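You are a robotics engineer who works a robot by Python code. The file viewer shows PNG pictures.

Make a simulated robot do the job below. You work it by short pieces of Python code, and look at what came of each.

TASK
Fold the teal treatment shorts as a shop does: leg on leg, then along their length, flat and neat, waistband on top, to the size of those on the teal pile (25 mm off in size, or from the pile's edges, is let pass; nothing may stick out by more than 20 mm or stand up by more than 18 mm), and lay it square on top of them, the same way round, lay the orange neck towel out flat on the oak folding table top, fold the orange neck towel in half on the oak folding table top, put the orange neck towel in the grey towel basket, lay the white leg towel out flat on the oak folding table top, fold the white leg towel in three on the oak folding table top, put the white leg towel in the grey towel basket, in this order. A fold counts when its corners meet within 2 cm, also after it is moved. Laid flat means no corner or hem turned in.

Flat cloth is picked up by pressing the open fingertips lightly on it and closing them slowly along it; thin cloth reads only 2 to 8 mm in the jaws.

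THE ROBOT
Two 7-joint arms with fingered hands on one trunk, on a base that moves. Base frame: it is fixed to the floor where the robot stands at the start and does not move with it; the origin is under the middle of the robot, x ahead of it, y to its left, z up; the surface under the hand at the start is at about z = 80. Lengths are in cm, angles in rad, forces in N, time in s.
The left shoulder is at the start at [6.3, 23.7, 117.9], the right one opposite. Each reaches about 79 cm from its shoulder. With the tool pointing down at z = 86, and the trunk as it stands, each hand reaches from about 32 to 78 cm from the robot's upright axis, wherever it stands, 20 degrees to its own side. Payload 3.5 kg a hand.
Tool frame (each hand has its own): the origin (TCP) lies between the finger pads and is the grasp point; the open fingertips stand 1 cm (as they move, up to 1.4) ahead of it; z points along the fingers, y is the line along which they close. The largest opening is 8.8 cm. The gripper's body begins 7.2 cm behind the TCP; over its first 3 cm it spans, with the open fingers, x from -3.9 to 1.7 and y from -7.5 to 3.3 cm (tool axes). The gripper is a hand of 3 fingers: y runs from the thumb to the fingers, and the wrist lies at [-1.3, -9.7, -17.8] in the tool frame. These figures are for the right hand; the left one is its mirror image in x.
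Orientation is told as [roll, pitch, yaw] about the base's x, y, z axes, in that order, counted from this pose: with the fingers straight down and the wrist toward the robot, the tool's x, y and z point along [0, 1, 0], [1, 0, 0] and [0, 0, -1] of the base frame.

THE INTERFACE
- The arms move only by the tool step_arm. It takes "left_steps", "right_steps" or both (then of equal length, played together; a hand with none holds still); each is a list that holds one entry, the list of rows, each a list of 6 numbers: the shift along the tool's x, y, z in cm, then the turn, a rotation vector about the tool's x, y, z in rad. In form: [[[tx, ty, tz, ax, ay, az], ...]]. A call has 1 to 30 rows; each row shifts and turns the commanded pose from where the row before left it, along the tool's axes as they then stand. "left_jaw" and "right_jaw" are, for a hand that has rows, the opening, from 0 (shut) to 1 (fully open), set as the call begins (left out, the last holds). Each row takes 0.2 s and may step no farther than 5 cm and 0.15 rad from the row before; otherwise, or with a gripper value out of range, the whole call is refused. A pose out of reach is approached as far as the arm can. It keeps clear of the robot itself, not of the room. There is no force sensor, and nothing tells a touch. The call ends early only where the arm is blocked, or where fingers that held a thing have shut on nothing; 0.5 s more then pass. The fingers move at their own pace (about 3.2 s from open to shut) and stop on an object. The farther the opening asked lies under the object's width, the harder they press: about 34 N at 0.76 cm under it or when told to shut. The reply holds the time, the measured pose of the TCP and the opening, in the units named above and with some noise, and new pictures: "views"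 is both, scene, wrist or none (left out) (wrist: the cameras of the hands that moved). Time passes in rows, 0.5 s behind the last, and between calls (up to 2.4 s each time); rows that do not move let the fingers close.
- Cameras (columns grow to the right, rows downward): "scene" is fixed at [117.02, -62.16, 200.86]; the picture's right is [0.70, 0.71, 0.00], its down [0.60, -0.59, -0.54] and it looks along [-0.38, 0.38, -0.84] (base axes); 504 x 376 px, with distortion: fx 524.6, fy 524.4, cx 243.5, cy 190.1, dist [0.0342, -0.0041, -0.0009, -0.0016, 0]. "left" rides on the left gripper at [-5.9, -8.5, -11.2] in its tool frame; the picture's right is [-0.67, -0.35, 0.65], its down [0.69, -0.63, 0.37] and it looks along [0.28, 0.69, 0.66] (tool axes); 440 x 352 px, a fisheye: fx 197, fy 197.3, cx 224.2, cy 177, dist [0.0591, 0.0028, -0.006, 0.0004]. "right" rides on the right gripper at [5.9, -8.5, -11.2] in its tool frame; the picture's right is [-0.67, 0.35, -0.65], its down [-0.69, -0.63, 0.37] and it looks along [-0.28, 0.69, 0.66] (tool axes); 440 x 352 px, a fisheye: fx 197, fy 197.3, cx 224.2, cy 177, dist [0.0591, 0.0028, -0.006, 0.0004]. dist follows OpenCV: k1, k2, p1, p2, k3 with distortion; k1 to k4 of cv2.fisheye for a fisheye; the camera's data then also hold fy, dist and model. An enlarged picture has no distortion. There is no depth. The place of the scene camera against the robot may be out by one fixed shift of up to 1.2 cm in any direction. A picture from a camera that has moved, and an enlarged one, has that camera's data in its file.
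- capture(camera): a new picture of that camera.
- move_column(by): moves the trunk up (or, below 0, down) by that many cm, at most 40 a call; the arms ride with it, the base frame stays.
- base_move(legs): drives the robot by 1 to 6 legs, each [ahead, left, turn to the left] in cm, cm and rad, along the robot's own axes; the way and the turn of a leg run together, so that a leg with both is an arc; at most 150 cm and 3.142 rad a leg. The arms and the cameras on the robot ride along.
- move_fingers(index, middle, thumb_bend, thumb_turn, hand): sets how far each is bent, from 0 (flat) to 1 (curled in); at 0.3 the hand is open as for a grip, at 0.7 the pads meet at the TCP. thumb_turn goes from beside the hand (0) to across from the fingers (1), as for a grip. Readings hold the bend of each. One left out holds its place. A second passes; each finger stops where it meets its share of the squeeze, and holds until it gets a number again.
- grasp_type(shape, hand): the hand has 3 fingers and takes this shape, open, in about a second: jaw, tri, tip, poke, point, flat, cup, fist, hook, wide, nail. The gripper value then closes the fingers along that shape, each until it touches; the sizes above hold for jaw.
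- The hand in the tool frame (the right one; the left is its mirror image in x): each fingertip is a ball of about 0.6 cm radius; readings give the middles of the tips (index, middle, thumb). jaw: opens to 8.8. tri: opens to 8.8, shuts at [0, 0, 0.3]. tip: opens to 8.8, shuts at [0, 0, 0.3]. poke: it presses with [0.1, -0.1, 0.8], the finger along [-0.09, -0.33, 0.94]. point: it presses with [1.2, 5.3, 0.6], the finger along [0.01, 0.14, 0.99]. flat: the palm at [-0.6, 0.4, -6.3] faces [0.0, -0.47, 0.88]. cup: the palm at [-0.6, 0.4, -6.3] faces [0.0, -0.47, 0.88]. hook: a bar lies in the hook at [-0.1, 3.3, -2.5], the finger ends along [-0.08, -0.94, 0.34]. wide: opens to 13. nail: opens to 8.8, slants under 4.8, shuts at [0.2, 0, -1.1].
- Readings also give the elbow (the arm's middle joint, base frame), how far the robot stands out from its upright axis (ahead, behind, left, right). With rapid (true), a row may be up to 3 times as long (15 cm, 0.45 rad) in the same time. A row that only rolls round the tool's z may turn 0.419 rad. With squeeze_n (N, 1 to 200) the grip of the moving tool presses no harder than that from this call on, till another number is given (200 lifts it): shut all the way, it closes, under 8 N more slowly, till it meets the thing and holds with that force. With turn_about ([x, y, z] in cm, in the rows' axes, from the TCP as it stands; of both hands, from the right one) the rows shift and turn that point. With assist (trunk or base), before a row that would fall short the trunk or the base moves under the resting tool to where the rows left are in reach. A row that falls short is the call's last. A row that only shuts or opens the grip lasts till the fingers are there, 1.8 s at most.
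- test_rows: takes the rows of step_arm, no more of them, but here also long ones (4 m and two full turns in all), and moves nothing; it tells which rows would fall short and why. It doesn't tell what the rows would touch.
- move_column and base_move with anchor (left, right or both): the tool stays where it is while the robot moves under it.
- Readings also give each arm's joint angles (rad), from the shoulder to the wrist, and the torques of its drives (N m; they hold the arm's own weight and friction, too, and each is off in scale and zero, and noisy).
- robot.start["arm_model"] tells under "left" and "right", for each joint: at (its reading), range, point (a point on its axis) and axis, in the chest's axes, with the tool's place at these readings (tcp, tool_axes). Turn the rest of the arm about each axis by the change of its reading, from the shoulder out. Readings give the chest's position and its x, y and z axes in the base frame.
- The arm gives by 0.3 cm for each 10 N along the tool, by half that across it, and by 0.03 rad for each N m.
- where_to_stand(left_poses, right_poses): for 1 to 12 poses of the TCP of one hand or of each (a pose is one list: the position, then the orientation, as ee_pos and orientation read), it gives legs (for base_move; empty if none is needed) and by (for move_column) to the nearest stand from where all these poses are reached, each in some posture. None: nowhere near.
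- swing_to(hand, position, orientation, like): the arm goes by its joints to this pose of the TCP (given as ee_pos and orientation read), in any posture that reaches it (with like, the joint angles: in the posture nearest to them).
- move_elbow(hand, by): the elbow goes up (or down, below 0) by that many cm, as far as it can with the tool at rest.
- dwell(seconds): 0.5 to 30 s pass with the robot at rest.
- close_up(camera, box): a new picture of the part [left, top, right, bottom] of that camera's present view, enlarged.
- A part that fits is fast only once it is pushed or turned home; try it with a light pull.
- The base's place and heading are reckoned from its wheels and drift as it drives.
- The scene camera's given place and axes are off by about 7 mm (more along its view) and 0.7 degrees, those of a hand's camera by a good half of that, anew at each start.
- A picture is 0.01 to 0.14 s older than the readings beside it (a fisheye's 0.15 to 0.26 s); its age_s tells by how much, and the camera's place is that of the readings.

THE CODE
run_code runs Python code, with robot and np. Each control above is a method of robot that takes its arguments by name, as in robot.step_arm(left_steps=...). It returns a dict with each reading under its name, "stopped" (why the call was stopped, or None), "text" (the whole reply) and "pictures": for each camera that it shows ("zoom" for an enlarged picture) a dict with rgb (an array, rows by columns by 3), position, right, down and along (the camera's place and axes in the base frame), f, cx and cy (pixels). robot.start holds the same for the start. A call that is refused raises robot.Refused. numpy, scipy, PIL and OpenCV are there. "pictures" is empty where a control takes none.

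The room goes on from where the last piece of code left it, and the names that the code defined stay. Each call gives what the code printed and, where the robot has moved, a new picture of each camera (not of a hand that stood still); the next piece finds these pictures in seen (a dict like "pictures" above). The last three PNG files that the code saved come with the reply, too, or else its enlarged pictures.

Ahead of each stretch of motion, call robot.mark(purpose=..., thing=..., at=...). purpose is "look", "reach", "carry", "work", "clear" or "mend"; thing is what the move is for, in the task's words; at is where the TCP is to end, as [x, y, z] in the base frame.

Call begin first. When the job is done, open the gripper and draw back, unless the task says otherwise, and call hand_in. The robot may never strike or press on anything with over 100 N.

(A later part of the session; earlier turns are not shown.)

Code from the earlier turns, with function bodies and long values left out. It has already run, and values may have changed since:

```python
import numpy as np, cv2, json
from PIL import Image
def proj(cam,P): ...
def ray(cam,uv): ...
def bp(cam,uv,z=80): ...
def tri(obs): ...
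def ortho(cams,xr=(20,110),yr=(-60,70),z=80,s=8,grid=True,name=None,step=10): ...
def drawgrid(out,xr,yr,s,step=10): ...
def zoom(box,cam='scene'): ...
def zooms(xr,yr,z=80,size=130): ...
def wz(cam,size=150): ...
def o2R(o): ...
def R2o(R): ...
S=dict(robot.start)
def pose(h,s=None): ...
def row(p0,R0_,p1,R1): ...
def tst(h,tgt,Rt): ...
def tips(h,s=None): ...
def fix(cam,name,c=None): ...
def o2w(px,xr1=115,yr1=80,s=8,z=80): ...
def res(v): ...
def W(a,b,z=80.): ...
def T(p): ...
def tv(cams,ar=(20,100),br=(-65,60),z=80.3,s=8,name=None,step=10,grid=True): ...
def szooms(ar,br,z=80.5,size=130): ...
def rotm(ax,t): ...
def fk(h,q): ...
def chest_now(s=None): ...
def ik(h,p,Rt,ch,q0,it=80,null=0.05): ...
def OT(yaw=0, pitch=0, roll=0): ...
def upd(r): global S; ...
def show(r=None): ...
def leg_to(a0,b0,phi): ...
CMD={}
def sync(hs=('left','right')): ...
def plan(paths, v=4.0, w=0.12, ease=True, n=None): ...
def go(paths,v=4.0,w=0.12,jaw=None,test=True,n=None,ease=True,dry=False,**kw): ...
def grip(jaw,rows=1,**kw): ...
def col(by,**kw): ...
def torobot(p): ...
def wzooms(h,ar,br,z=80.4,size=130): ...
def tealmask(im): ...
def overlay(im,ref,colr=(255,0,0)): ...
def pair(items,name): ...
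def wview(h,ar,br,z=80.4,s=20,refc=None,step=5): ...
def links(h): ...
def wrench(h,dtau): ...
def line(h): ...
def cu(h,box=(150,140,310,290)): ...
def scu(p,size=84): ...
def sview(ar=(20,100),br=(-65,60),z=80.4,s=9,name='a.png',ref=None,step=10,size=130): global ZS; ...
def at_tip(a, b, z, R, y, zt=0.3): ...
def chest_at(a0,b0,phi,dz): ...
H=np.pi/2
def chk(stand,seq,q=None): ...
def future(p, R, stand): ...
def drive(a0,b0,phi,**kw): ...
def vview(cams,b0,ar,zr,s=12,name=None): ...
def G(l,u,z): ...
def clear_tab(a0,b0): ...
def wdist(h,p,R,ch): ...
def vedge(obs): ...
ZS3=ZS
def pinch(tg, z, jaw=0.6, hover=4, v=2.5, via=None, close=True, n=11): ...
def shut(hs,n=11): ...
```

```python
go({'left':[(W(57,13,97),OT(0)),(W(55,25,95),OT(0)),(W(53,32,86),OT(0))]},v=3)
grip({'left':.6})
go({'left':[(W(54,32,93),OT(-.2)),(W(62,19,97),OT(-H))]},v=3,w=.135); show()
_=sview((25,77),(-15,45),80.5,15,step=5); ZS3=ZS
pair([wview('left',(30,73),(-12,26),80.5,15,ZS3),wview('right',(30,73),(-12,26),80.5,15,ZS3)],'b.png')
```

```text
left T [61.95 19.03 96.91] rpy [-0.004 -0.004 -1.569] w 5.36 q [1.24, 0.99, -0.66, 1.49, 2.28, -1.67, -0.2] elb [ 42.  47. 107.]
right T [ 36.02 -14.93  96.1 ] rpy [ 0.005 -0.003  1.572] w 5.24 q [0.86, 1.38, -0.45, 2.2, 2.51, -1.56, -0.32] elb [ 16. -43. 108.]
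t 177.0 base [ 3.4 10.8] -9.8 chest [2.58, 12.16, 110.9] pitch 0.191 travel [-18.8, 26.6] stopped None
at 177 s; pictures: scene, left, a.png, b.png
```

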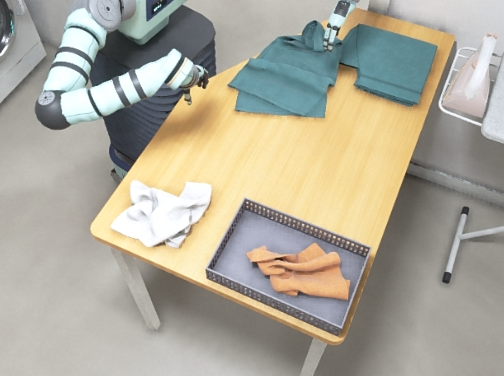

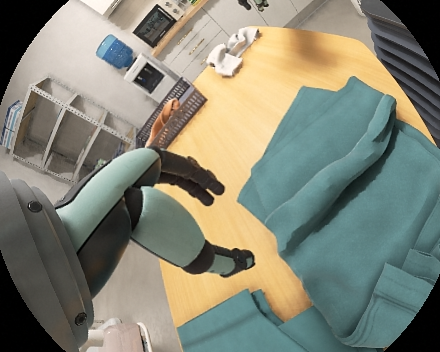

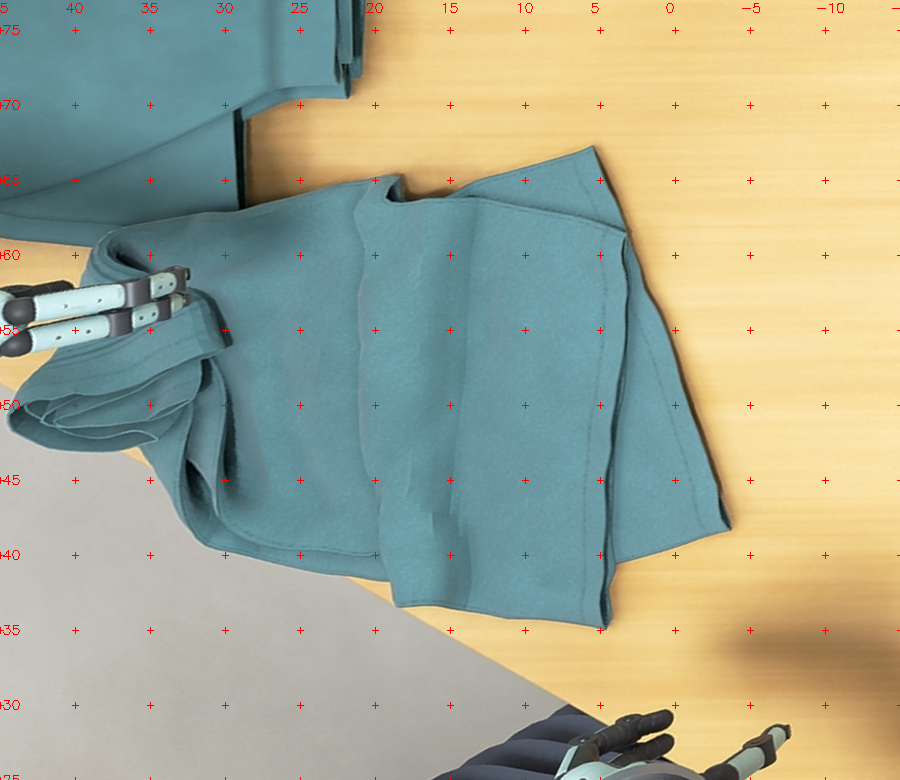

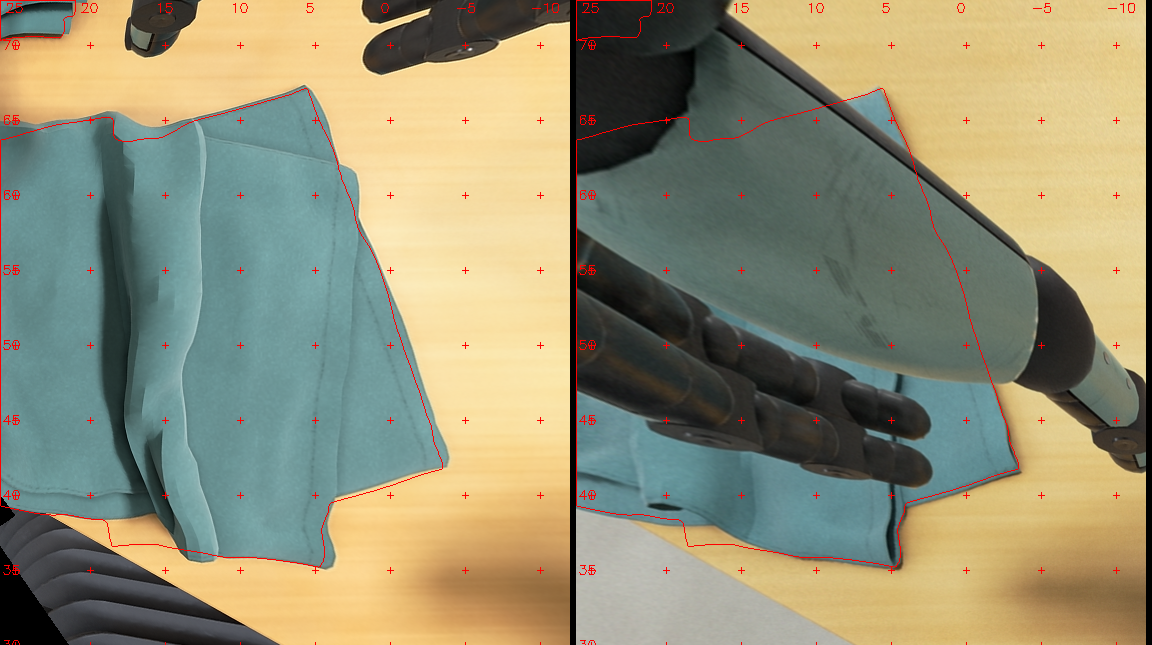

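```python
robot.mark(purpose='mend',thing='teal treatment shorts',at=W(42,-.4,82).tolist())
pinch({'right':(36.4,7.3,OT(H))},81.0,jaw=.42,via={'right':[(W(36.3,3,90),OT(H))]},v=3.2,n=9)
go({'right':[(W(38.5,4.5,85.5),OT(H+.1))]},v=1.8)
pair([scu(pose('right')[0]-[0,0,3],100)['rgb'],cu('right',(90,130,290,330)),cu('left',(240,40,440,220))],'a.png'); show()
```

```text
r z 81.23 dz 0.23 a 36.44 b 7.38 tq [9.6, 3.2, 4.59, 2.27, 0.09, 0.19, -0.01] tipz [80.96 80.97 80.9 ]
r z 81.29 dz 0.25 a 36.47 b 7.37 tq [9.72, 2.68, 3.88, 2.28, 0.1, -0.01, 0.03] tipz [80.92 80.95 80.93] 0.0 [[0.45, 0.27, 0.37], [-0.95, 0.59, 0.34], [-0.04, -0.56, 0.36]]
left T [61.98 19.11 96.92] rpy [-0.002 -0.005 -1.568] w 5.36 q [1.24, 0.99, -0.66, 1.49, 2.27, -1.66, -0.2] elb [ 42.  47. 107.]
right T [38.54  4.53 85.52] rpy [ 0.003 -0.004  1.668] w 0.0 q [1.07, 0.71, -0.93, 2.08, 1.86, -1.45, -0.02] elb [ 29. -31.  98.]
t 186.9 base [ 3.4 10.8] -9.8 chest [2.54, 12.27, 110.99] pitch 0.19 travel [-18.8, 26.6] stopped None
at 187 s; pictures: scene, right, a.png
```

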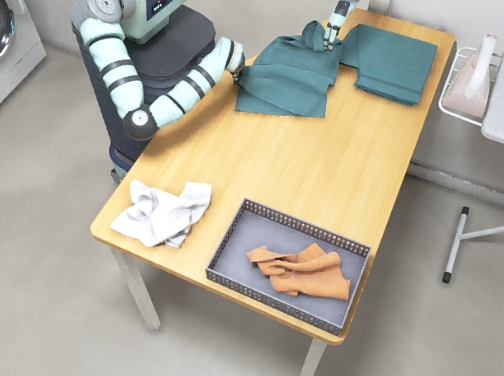

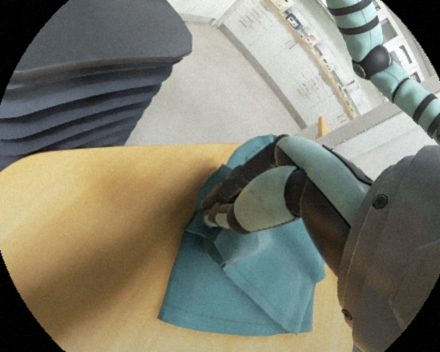

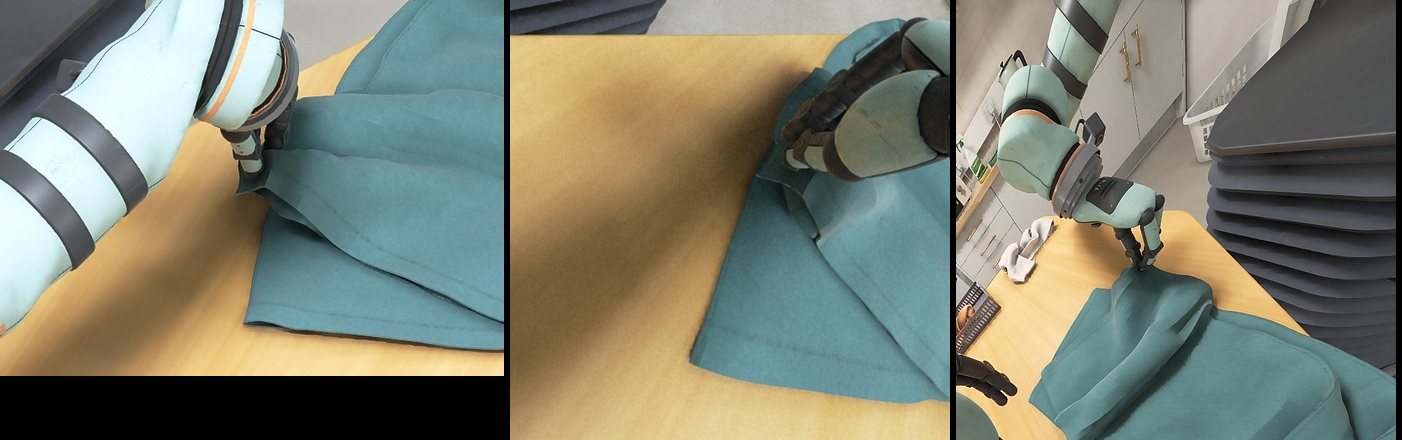

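```python
gh=np.radians(19.4)
go({'right':[(W(42.5,0,88),OT(H+.25)),(W(42.2,-.6,81.6),OT(H+gh))]},v=1.8); print(line('right'))
A=[scu(pose('right')[0],70)['rgb'],cu('right',(110,140,290,320))]
grip({'right':.45})
pair(A+[scu(pose('right')[0],70)['rgb'],cu('right',(110,140,290,320))],'b.png')
_=sview((25,77),(-15,45),80.5,15,step=5); show()
```

```text
r z 81.66 dz 0.06 a 42.17 b -0.61 tq [12.64, 4.6, 5.58, 2.49, 0.12, 0.18, 0.03] tipz [81.36 81.22 81.35]
left T [61.97 19.1  96.92] rpy [-0.002 -0.004 -1.568] w 5.36 q [1.24, 0.99, -0.66, 1.5, 2.28, -1.67, -0.2] elb [ 42.  47. 107.]
right T [42.15 -0.55 81.62] rpy [0.005 0.002 1.906] w 3.91 q [1.02, 0.72, -0.89, 1.83, 2.1, -1.61, -0.48] elb [ 28. -31.  97.]
t 191.0 base [ 3.4 10.8] -9.8 chest [2.6, 12.27, 110.85] pitch 0.192 travel [-18.8, 26.6] stopped None
at 191 s; pictures: scene, right, b.png, a.png
```

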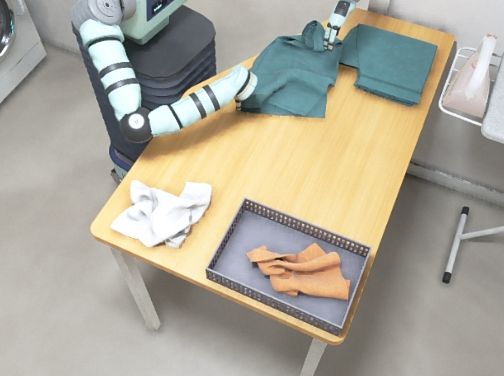

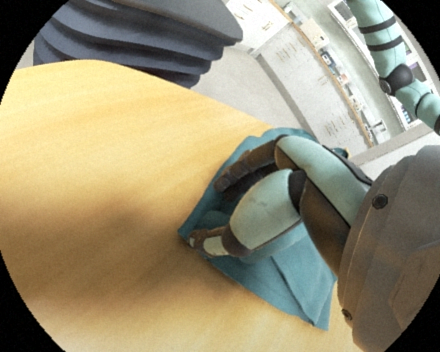

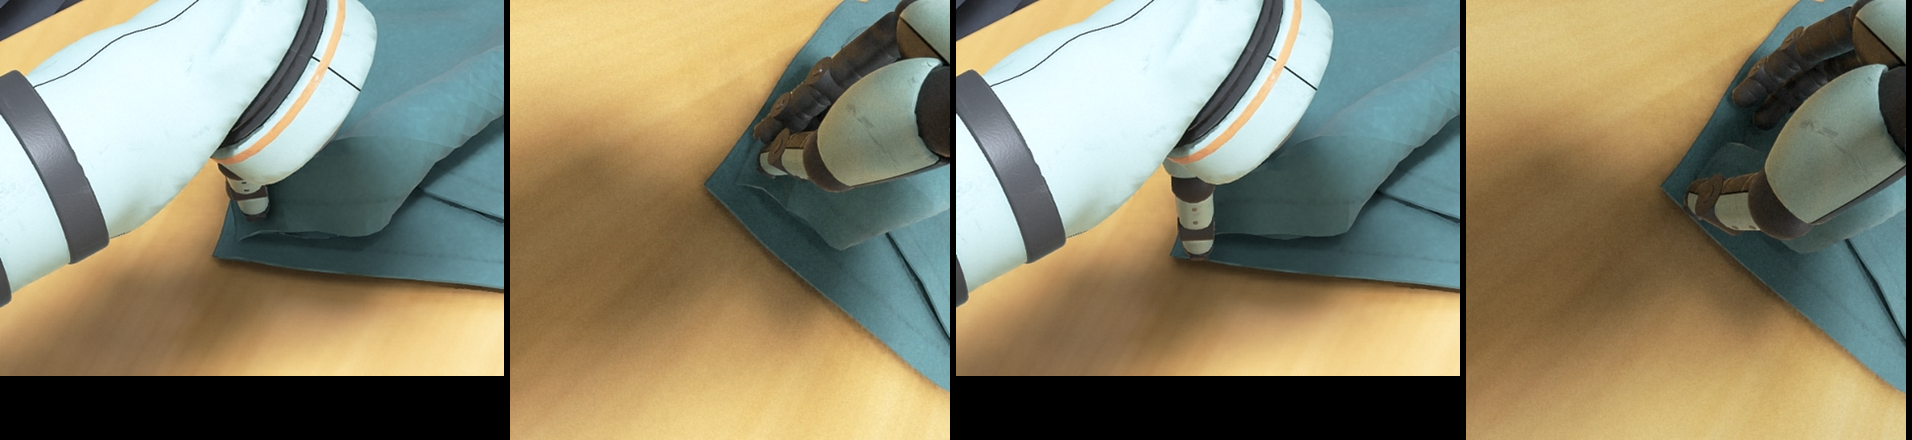

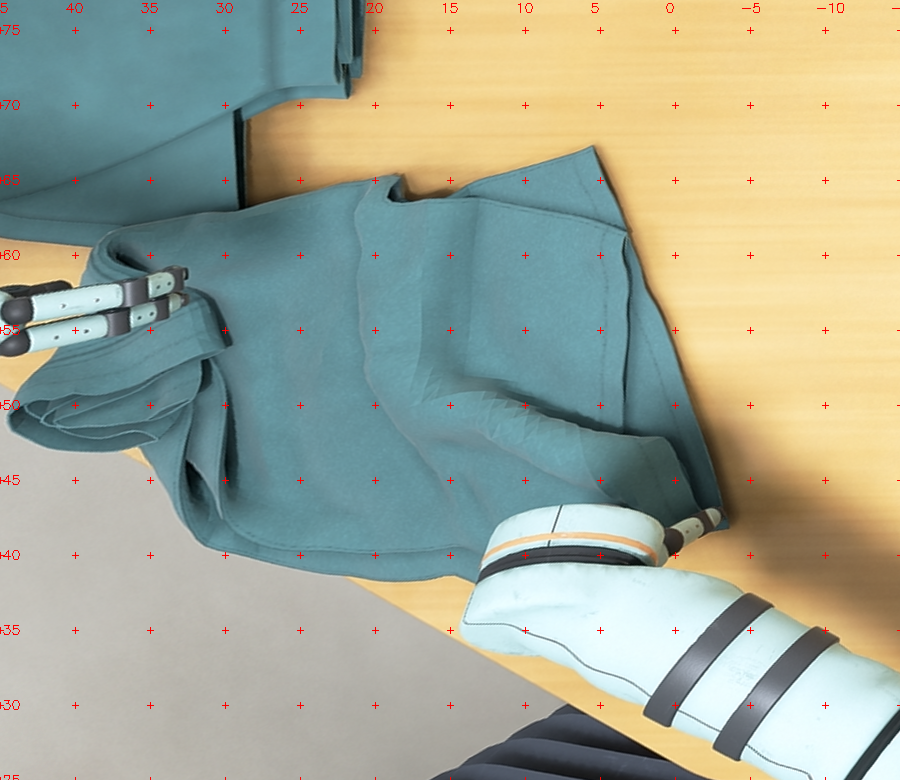

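```python
pair([zoom([165,190,245,270],'right')['rgb'],zoom([280,50,380,130],'left')['rgb'],scu(W(43,-1,81),50)['rgb']],'a.png')
pair([wview('right',(36,52),(-8,8),80.5,34,None,2),wview('left',(36,70),(-8,22),80.5,16,None,5)],'b.png')
```

```text
at 194 s; pictures: a.png, b.png
```

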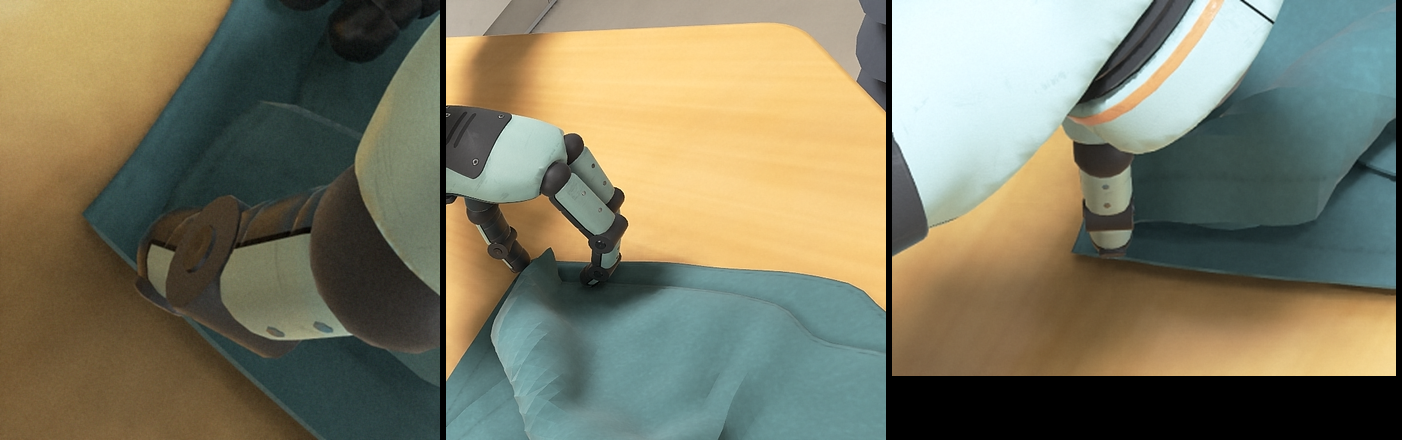

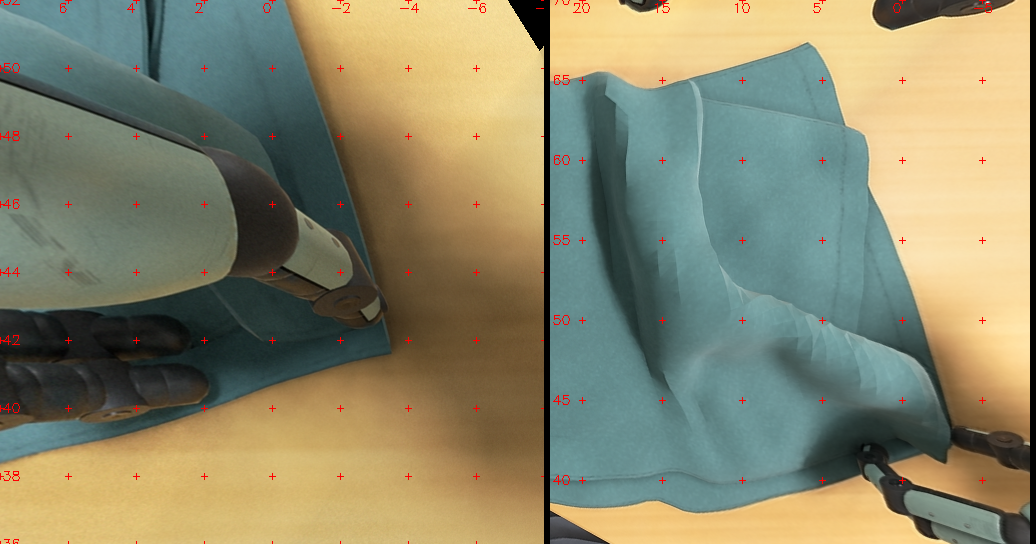

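```python
Rl=OT(-H+gh,.25); yl=2.55
go({'right':[(W(42.6,-.4,81.9),OT(H+gh)),(W(43.0,-.25,81.1),OT(H+gh))],'left':[at_tip(60.5,8,88,Rl,yl),at_tip(59.6,4.9,82,Rl,yl)]},v=3,jaw={'left':.45})
go({'left':[at_tip(59.6,4.9,80.8,Rl,yl)]},v=.6); print(line('left')); print(line('right'))
go({'left':[at_tip(63,6.2,80.8,Rl,yl)]},v=.8); print(line('left')); print(line('right'))
_=sview((30,77),(-12,30),80.5,17,step=5); show()
```

```text
l z 81.88 dz 0.16 a 58.75 b 7.15 tq [11.12, 4.01, 4.05, 1.72, -0.13, -0.32, 0.06] tipz [80.95 80.96 82.35]
r z 81.27 dz 0.17 a 42.91 b -0.27 tq [11.44, 4.14, 4.54, 1.35, -0.12, -0.05, 0.01] tipz [80.86 81.02 80.98]
l z 81.94 dz 0.22 a 61.99 b 8.32 tq [11.78, 5.9, 3.52, 0.36, -1.09, -0.52, 0.01] tipz [80.93 80.87 82.4 ]
r z 81.28 dz 0.18 a 42.95 b -0.27 tq [10.71, 3.84, 4.0, 2.06, 0.1, -0.06, 0.03] tipz [80.86 80.94 81.  ]
left T [61.99  8.32 81.94] rpy [-0.007  0.244 -1.241] w 3.88 q [1.28, 0.62, -0.98, 1.31, 1.71, -1.44, 0.2] elb [ 45.  37. 102.]
right T [42.95 -0.27 81.28] rpy [ 0.002 -0.005  1.905] w 3.95 q [1.03, 0.69, -0.89, 1.78, 2.1, -1.61, -0.51] elb [ 28. -30.  96.]
t 201.6 base [ 3.4 10.8] -9.8 chest [2.43, 12.15, 110.86] pitch 0.191 travel [-18.8, 26.6] stopped None
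at 202 s; pictures: scene, right, left, a.png
```

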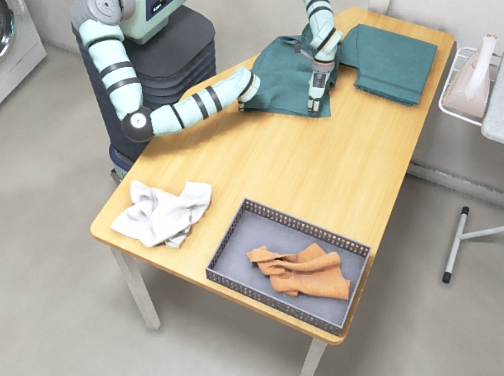

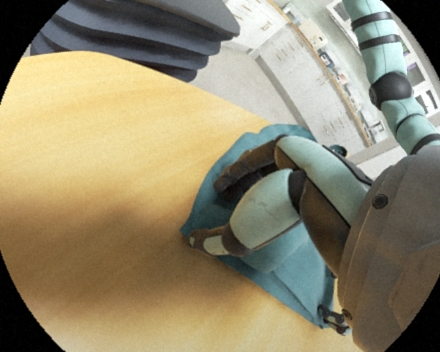

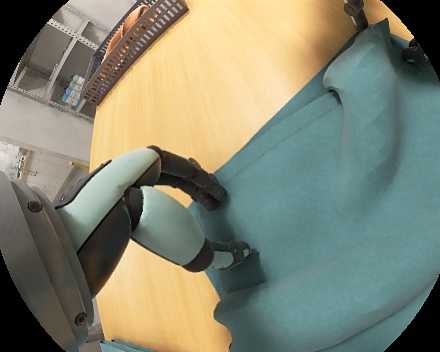

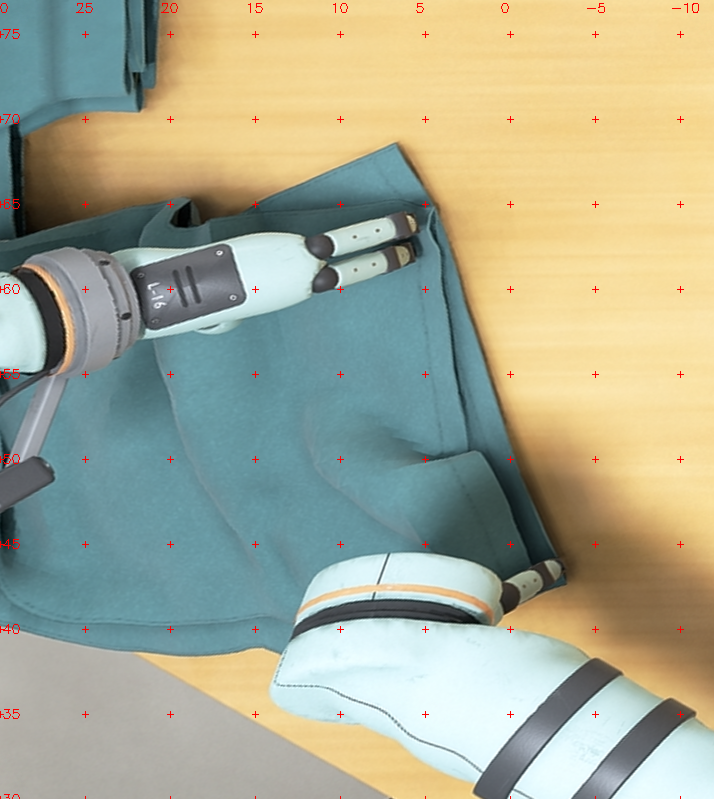

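```python
go({'left':[at_tip(66.7,8.3,80.8,Rl,yl)]},v=.8); print(line('left')); print(line('right'))
_=sview((30,77),(-12,30),80.5,17,step=5); show()
pair([cu('left',(150,150,270,260)),zoom([300,0,440,130],'left')['rgb'],zoom([165,190,245,270],'right')['rgb']],'b.png')
```

```text
l z 81.91 dz 0.19 a 65.78 b 10.43 tq [12.61, 5.62, 3.09, 0.18, -1.06, -0.5, 0.02] tipz [80.99 81.03 82.38]
r z 81.31 dz 0.21 a 42.93 b -0.26 tq [10.93, 4.64, 4.0, 1.97, 0.02, -0.18, 0.05] tipz [80.9  80.97 81.02]
left T [65.78 10.43 81.91] rpy [-0.007  0.246 -1.241] w 3.95 q [1.31, 0.6, -0.94, 1.12, 1.76, -1.45, 0.03] elb [ 45.  36. 102.]
right T [42.93 -0.26 81.31] rpy [ 0.002 -0.007  1.907] w 3.88 q [1.03, 0.69, -0.89, 1.78, 2.1, -1.61, -0.51] elb [ 28. -30.  96.]
t 203.5 base [ 3.4 10.8] -9.8 chest [2.46, 12.14, 110.86] pitch 0.191 travel [-18.8, 26.6] stopped None
at 204 s; pictures: scene, left, a.png, b.png
```

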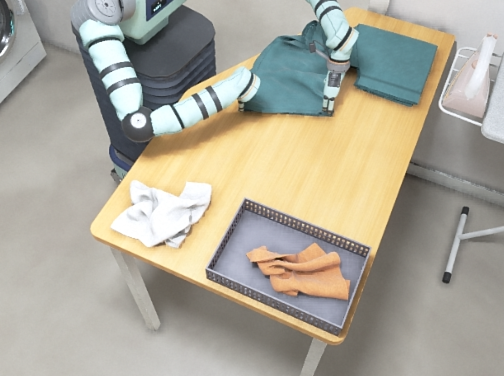

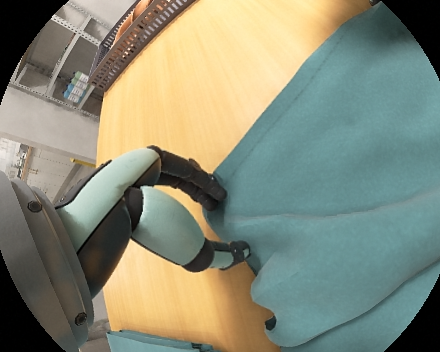

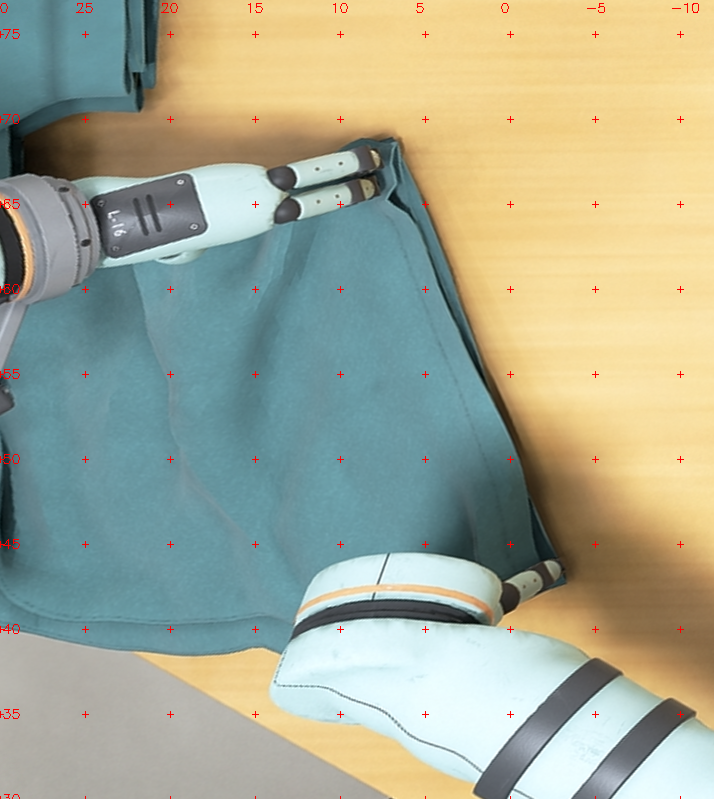

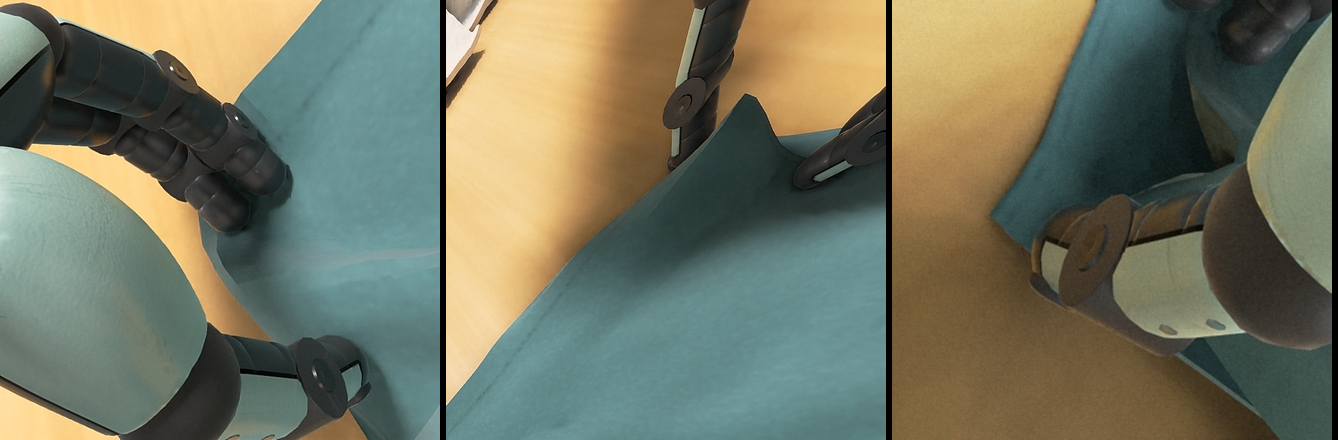

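```python
hb=np.array([np.cos(gh),np.sin(gh)])
go({'right':[(W(43.0-1.1*hb[0],-.25-1.1*hb[1],81.1),OT(H+gh))]},v=.6)
gh=np.radians(20.5)
go({'right':[(W(42.2,-.3,85),OT(H+gh)),(W(43.7,1.0,85.5),OT(H+gh))],'left':[(W(65.6,10.2,85),OT(-H+gh,.1)),(W(64.5,9.1,85.5),OT(-H+gh))]},v=2,jaw={'left':.55,'right':.55})
_=sview((30,77),(-12,30),80.5,17,step=5); show()
pair([cu('left',(170,120,310,290)),zoom([300,0,440,130],'left')['rgb'],zoom([110,170,250,300],'right')['rgb']],'b.png')
pair([wview('right',(36,72),(-8,14),80.5,18,ZS,5),wview('left',(36,72),(-8,22),80.5,18,ZS,5)],'c.png')
```

```text
left T [64.48  9.18 85.46] rpy [-0.002 -0.004 -1.212] w 4.94 q [1.19, 0.72, -0.83, 1.41, 1.69, -1.26, 0.08] elb [ 44.  41. 101.]
right T [43.69  1.04 85.55] rpy [ 0.005 -0.005  1.921] w 4.83 q [1.14, 0.7, -0.89, 1.79, 2.19, -1.64, -0.44] elb [ 30. -30.  99.]
t 207.0 base [ 3.4 10.8] -9.8 chest [2.64, 12.28, 110.85] pitch 0.193 travel [-18.8, 26.6] stopped None
at 207 s; pictures: scene, right, left, a.png, b.png, c.png
```

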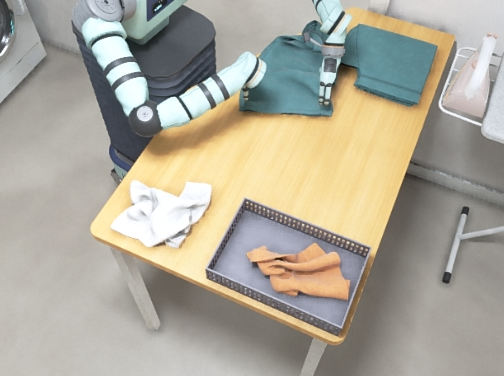

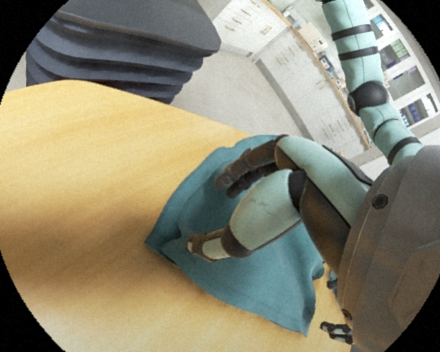

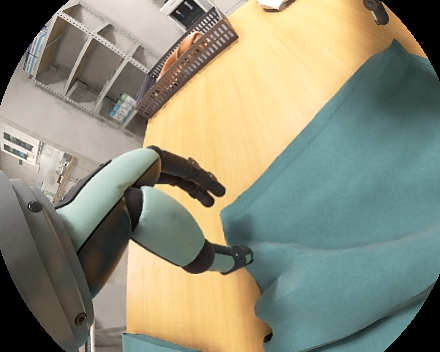

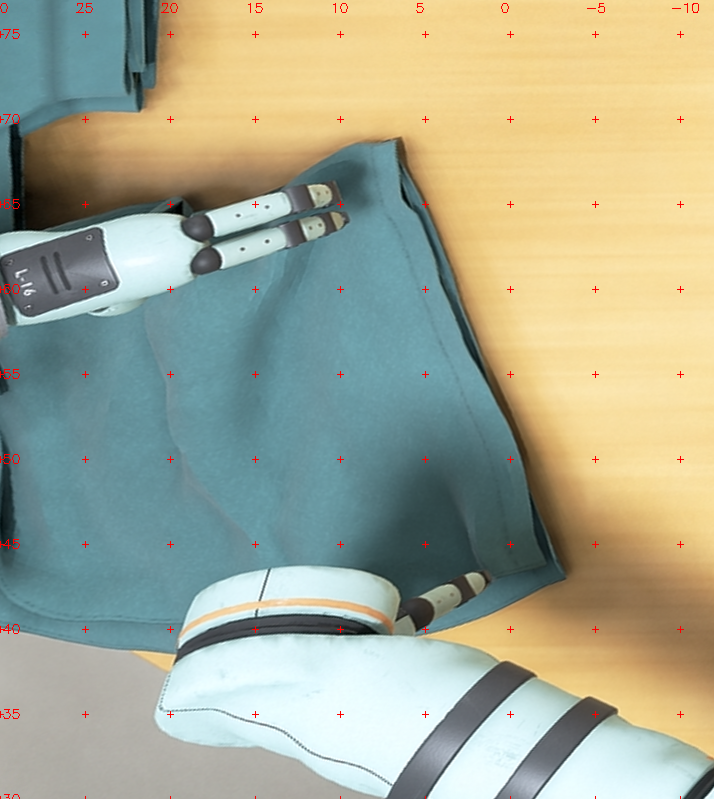

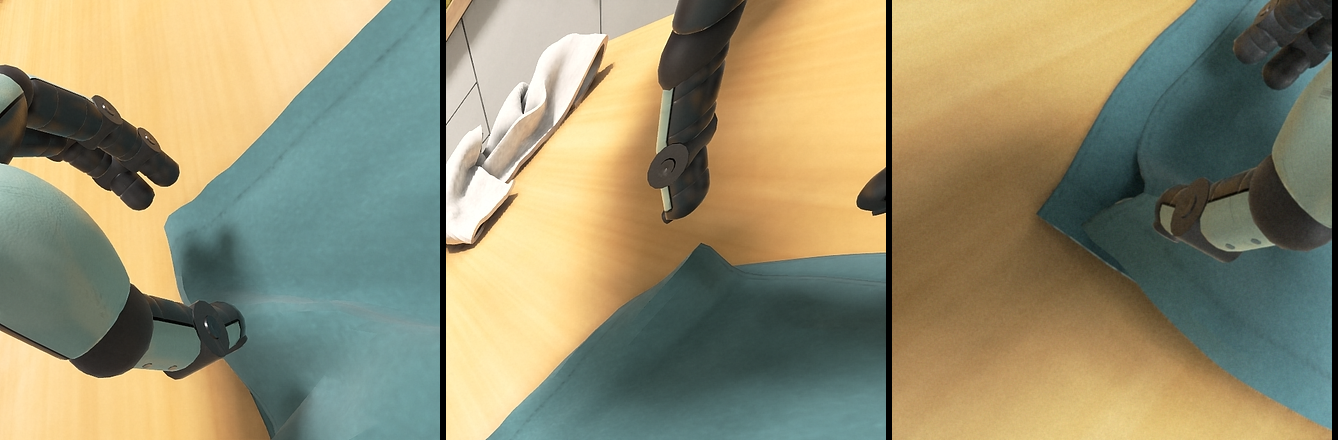

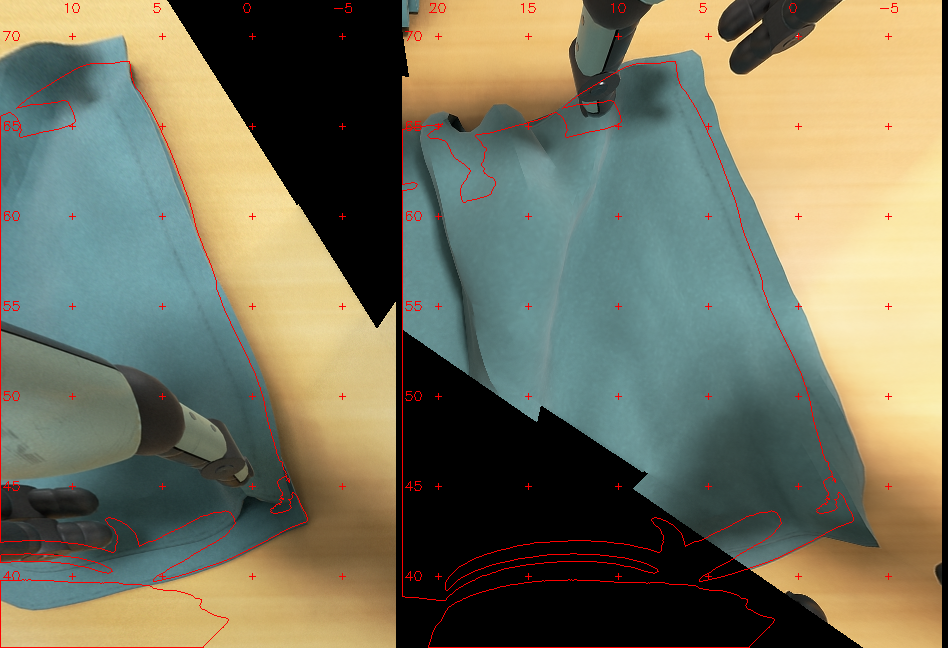

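```python
pinch({'left':(64.5,9.1,OT(-H+gh)),'right':(44.9,1.4,OT(H+gh))},81.1,jaw=.55,hover=2.5,v=1.8,n=10)
go({'left':[(W(64.5,9.5,90),OT(-H+gh)),(W(63.5,9,100),OT(-H+.2))],'right':[(W(44.9,1.8,90),OT(H+gh)),(W(42.9,4.8,100),OT(H+.2))]},v=2.5); show()
z=zoom([170,0,390,170]); Image.fromarray(z['rgb']).resize((1008,752),Image.LANCZOS).save('b.png')
```

```text
l z 81.36 dz 0.26 a 64.45 b 9.13 tq [10.32, 3.47, 3.14, 1.72, -0.08, -0.54, 0.05] tipz [80.95 81.05 81.12]
r z 81.32 dz 0.22 a 44.86 b 1.40 tq [10.91, 3.52, 3.93, 1.56, -0.02, -0.14, -0.02] tipz [80.99 81.08 80.98]
l z 81.43 dz 0.29 a 64.39 b 9.12 tq [10.23, 4.62, 2.9, 1.03, -0.47, -0.42, 0.03] tipz [81.13 81.12 81.19] 0.0 [[-0.56, 0.14, 0.3], [0.85, 0.14, 0.31], [-0.08, -1.37, 0.23]]
r z 81.46 dz 0.32 a 44.88 b 1.45 tq [9.87, 4.3, 2.67, 1.22, -0.24, -0.46, -0.03] tipz [81.21 81.18 81.29] 0.11 [[0.48, 0.41, 0.25], [-0.77, 0.68, 0.28], [-0.22, -1.03, 0.16]]
left T [63.49  9.09 99.94] rpy [-0.002 -0.005 -1.374] w 0.0 q [1.44, 0.8, -0.78, 1.4, 2.06, -1.56, 0.1] elb [ 45.  40. 109.]
right T [ 42.91   4.81 100.  ] rpy [0.002 0.    1.769] w 0.04 q [1.47, 0.74, -0.86, 1.89, 2.34, -1.61, -0.04] elb [ 34. -29. 109.]
t 216.0 base [ 3.4 10.8] -9.8 chest [2.6, 12.27, 110.93] pitch 0.192 travel [-18.8, 26.6] stopped None
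at 216 s; pictures: scene, right, left, b.png
```

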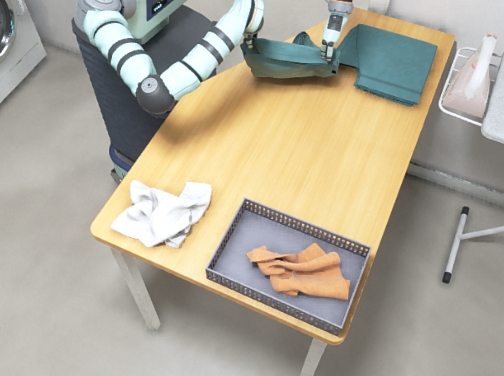

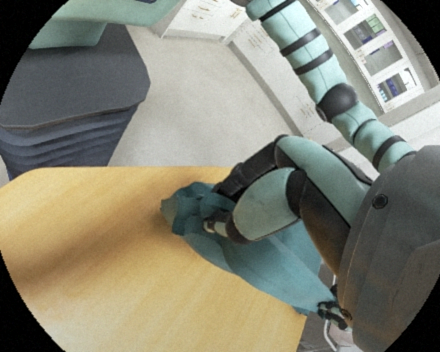

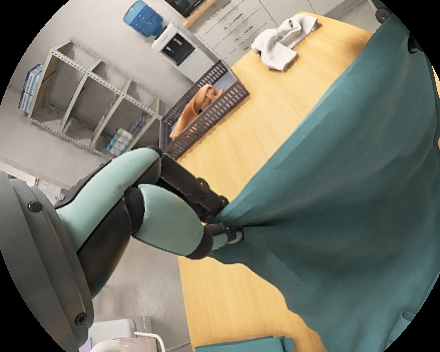

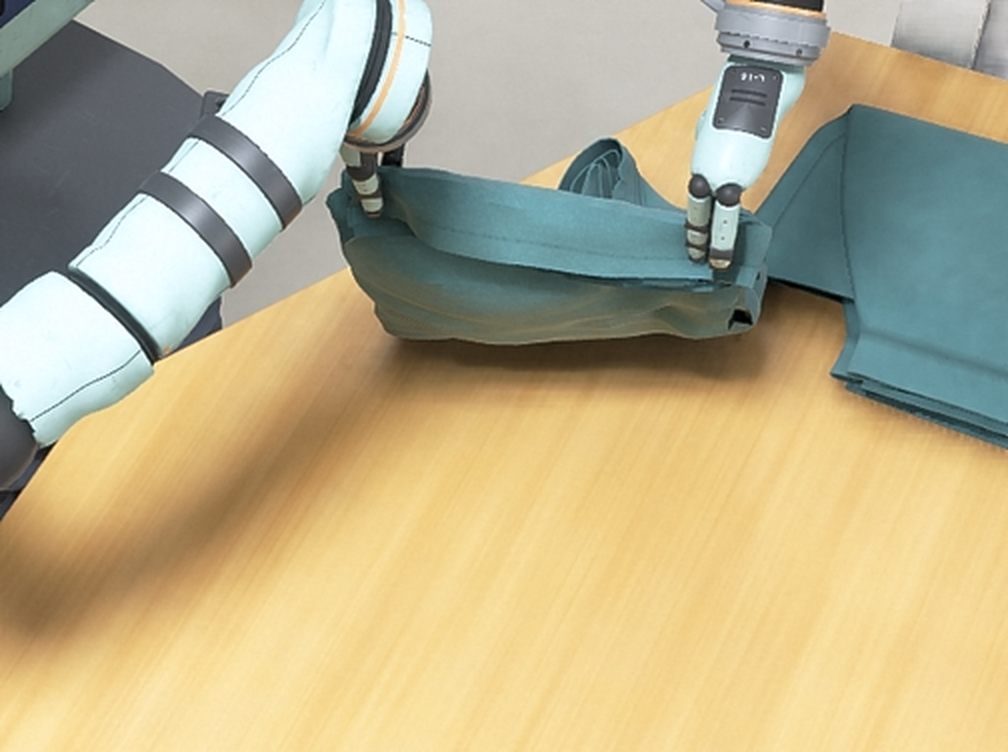

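```python
st=(0.5,-15,-12)
fl=future(W(61.0,-28,127),OT(-H,-.4),st); fr=future(W(39.9,-28,127),OT(H,-.3),st); print(T(fl[0]),T(fr[0]))
go({'left':[(W(64,6,114),OT(-H+.1,-.2)),fl],'right':[(W(43,4,114),OT(H+.1,-.15)),fr]},v=3); show()
z=zoom([110,0,370,194]); Image.fromarray(z['rgb']).resize((1008,752),Image.LANCZOS).save('b.png')
```

```text
[6.43218969e+01 1.11889740e-01 1.27000000e+02] [ 43.23700576  -0.68646255 127.        ]
left T [ 64.33   0.24 126.99] rpy [ 0.003 -0.401 -1.533] w 0.0 q [2.01, 0.53, -0.57, 0.63, 2.37, -1.74, -0.13] elb [ 44.  28. 123.]
right T [ 43.32  -0.71 127.05] rpy [ 0.003 -0.305  1.602] w 0.0 q [1.82, 0.9, -0.55, 1.51, 2.86, -1.83, 0.18] elb [ 32. -30. 120.]
t 219.7 base [ 3.4 10.8] -9.8 chest [2.69, 12.2, 110.85] pitch 0.193 travel [-18.8, 26.6] stopped None
at 220 s; pictures: scene, right, left, b.png
```

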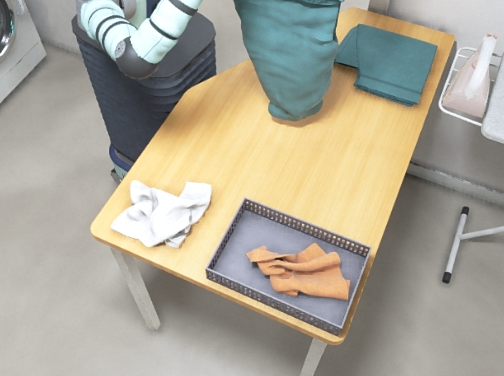

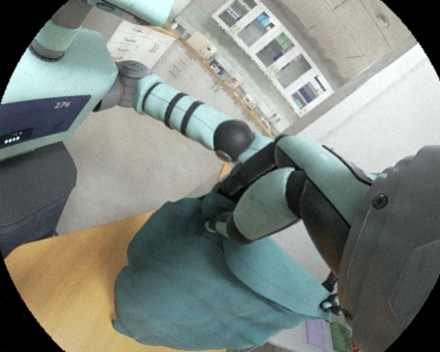

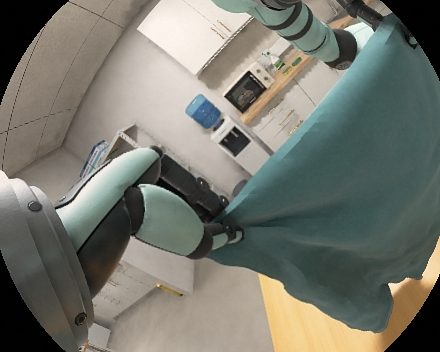

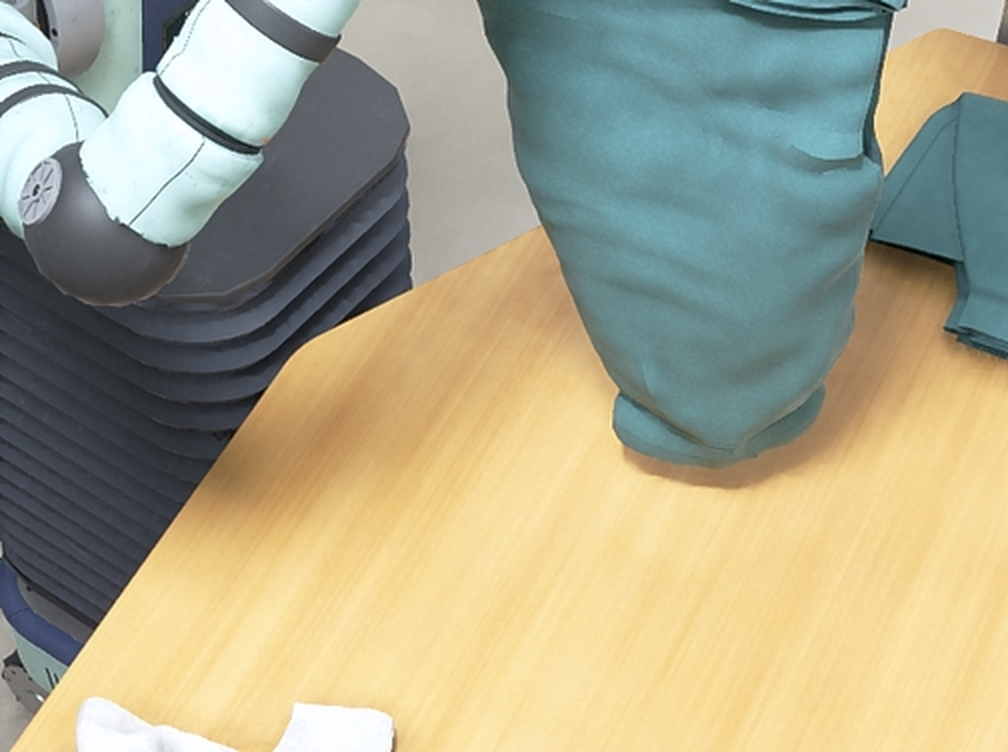

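```python
drive(0.5,-13.5,-12); show()
z=zoom([110,0,400,230]); Image.fromarray(z['rgb']).resize((1008,752),Image.LANCZOS).save('b.png')
pl_=T(pose('left')[0]); pr_=T(pose('right')[0])
wp=[(-21,124.5),(-13,118),(-6,111),(0,105)]
P={'left':[(W(pl_[0],b,z),OT(-H,-.35)) for b,z in wp],'right':[(W(pr_[0],b,z),OT(H,-.25)) for b,z in wp]}
go(P,v=2,dry=True)
```

```text
left T [ 60.91 -26.04 126.98] rpy [ 0.003 -0.4   -1.569] w 0.0 q [2.01, 0.53, -0.57, 0.63, 2.37, -1.74, -0.13] elb [ 42.   3. 123.]
right T [ 39.9  -26.21 127.05] rpy [ 0.005 -0.305  1.567] w 0.0 q [1.82, 0.9, -0.55, 1.51, 2.86, -1.83, 0.18] elb [ 27. -55. 120.]
t 224.5 base [  0.3 -12.8] -12.2 chest [7.9, -11.61, 110.85] pitch 0.193 travel [-18.8, 26.7] stopped None
TEST 21 every row is in reach
left fingertips at the last pose, as now bent (base frame): [[57.0, 19.9, 104.7], [58.4, 20.3, 104.7], [57.0, 21.3, 104.2]]
right fingertips at the last pose, as now bent (base frame): [[37.1, 13.5, 104.8], [38.4, 14.5, 104.8], [38.5, 12.7, 104.6]]
at 225 s; pictures: scene, right, left, b.png
```

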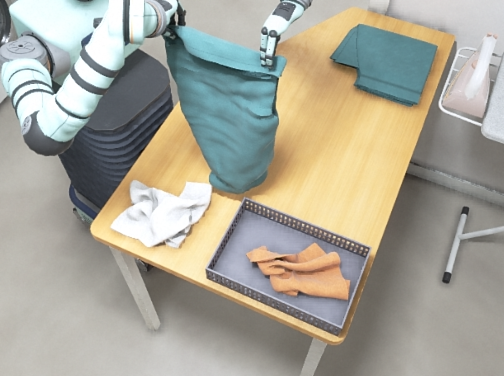

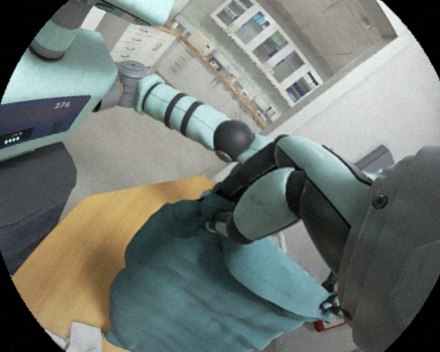

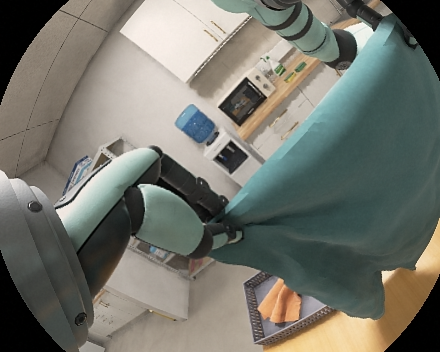

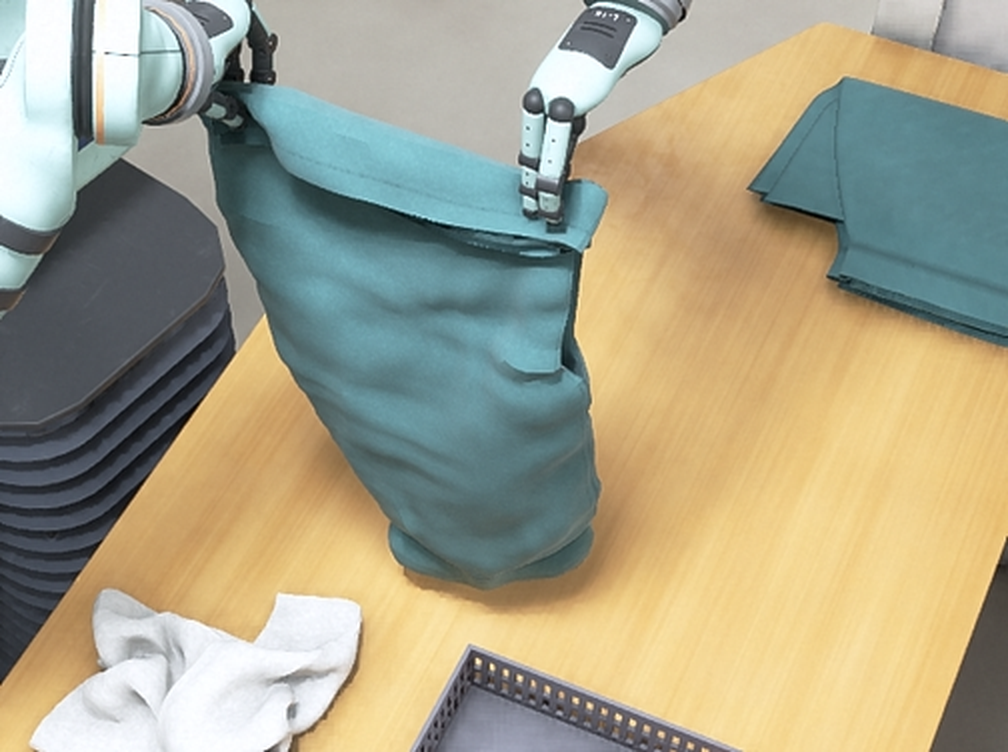

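```python
wp=[(-22,123.5),(-15,117),(-7,110),(0,104.5)]
P={'left':[(W(pl_[0],b,z),OT(-H,-.35)) for b,z in wp],'right':[(W(pr_[0],b,z),OT(H,-.25)) for b,z in wp]}
go(P,v=2); show()
_=sview((25,77),(-35,30),80.5,14,step=5)
z=zoom([160,20,360,200]); Image.fromarray(z['rgb']).resize((1008,752),Image.LANCZOS).save('b.png')
```

```text
left T [ 6.0940e+01 -2.0000e-02  1.0437e+02] rpy [ 0.    -0.356 -1.573] w 0.0 q [1.08, 1.07, -0.29, 1.38, 2.56, -1.75, -0.34] elb [ 38.  26. 105.]
right T [4.0030e+01 7.0000e-02 1.0444e+02] rpy [ 0.    -0.25   1.567] w 0.0 q [1.64, 0.27, -0.9, 1.65, 1.92, -1.26, 0.21] elb [ 34. -40. 109.]
t 232.7 base [  0.3 -12.8] -12.2 chest [7.8, -11.36, 110.85] pitch 0.193 travel [-18.8, 26.7] stopped None
at 233 s; pictures: scene, right, left, a.png, b.png
```

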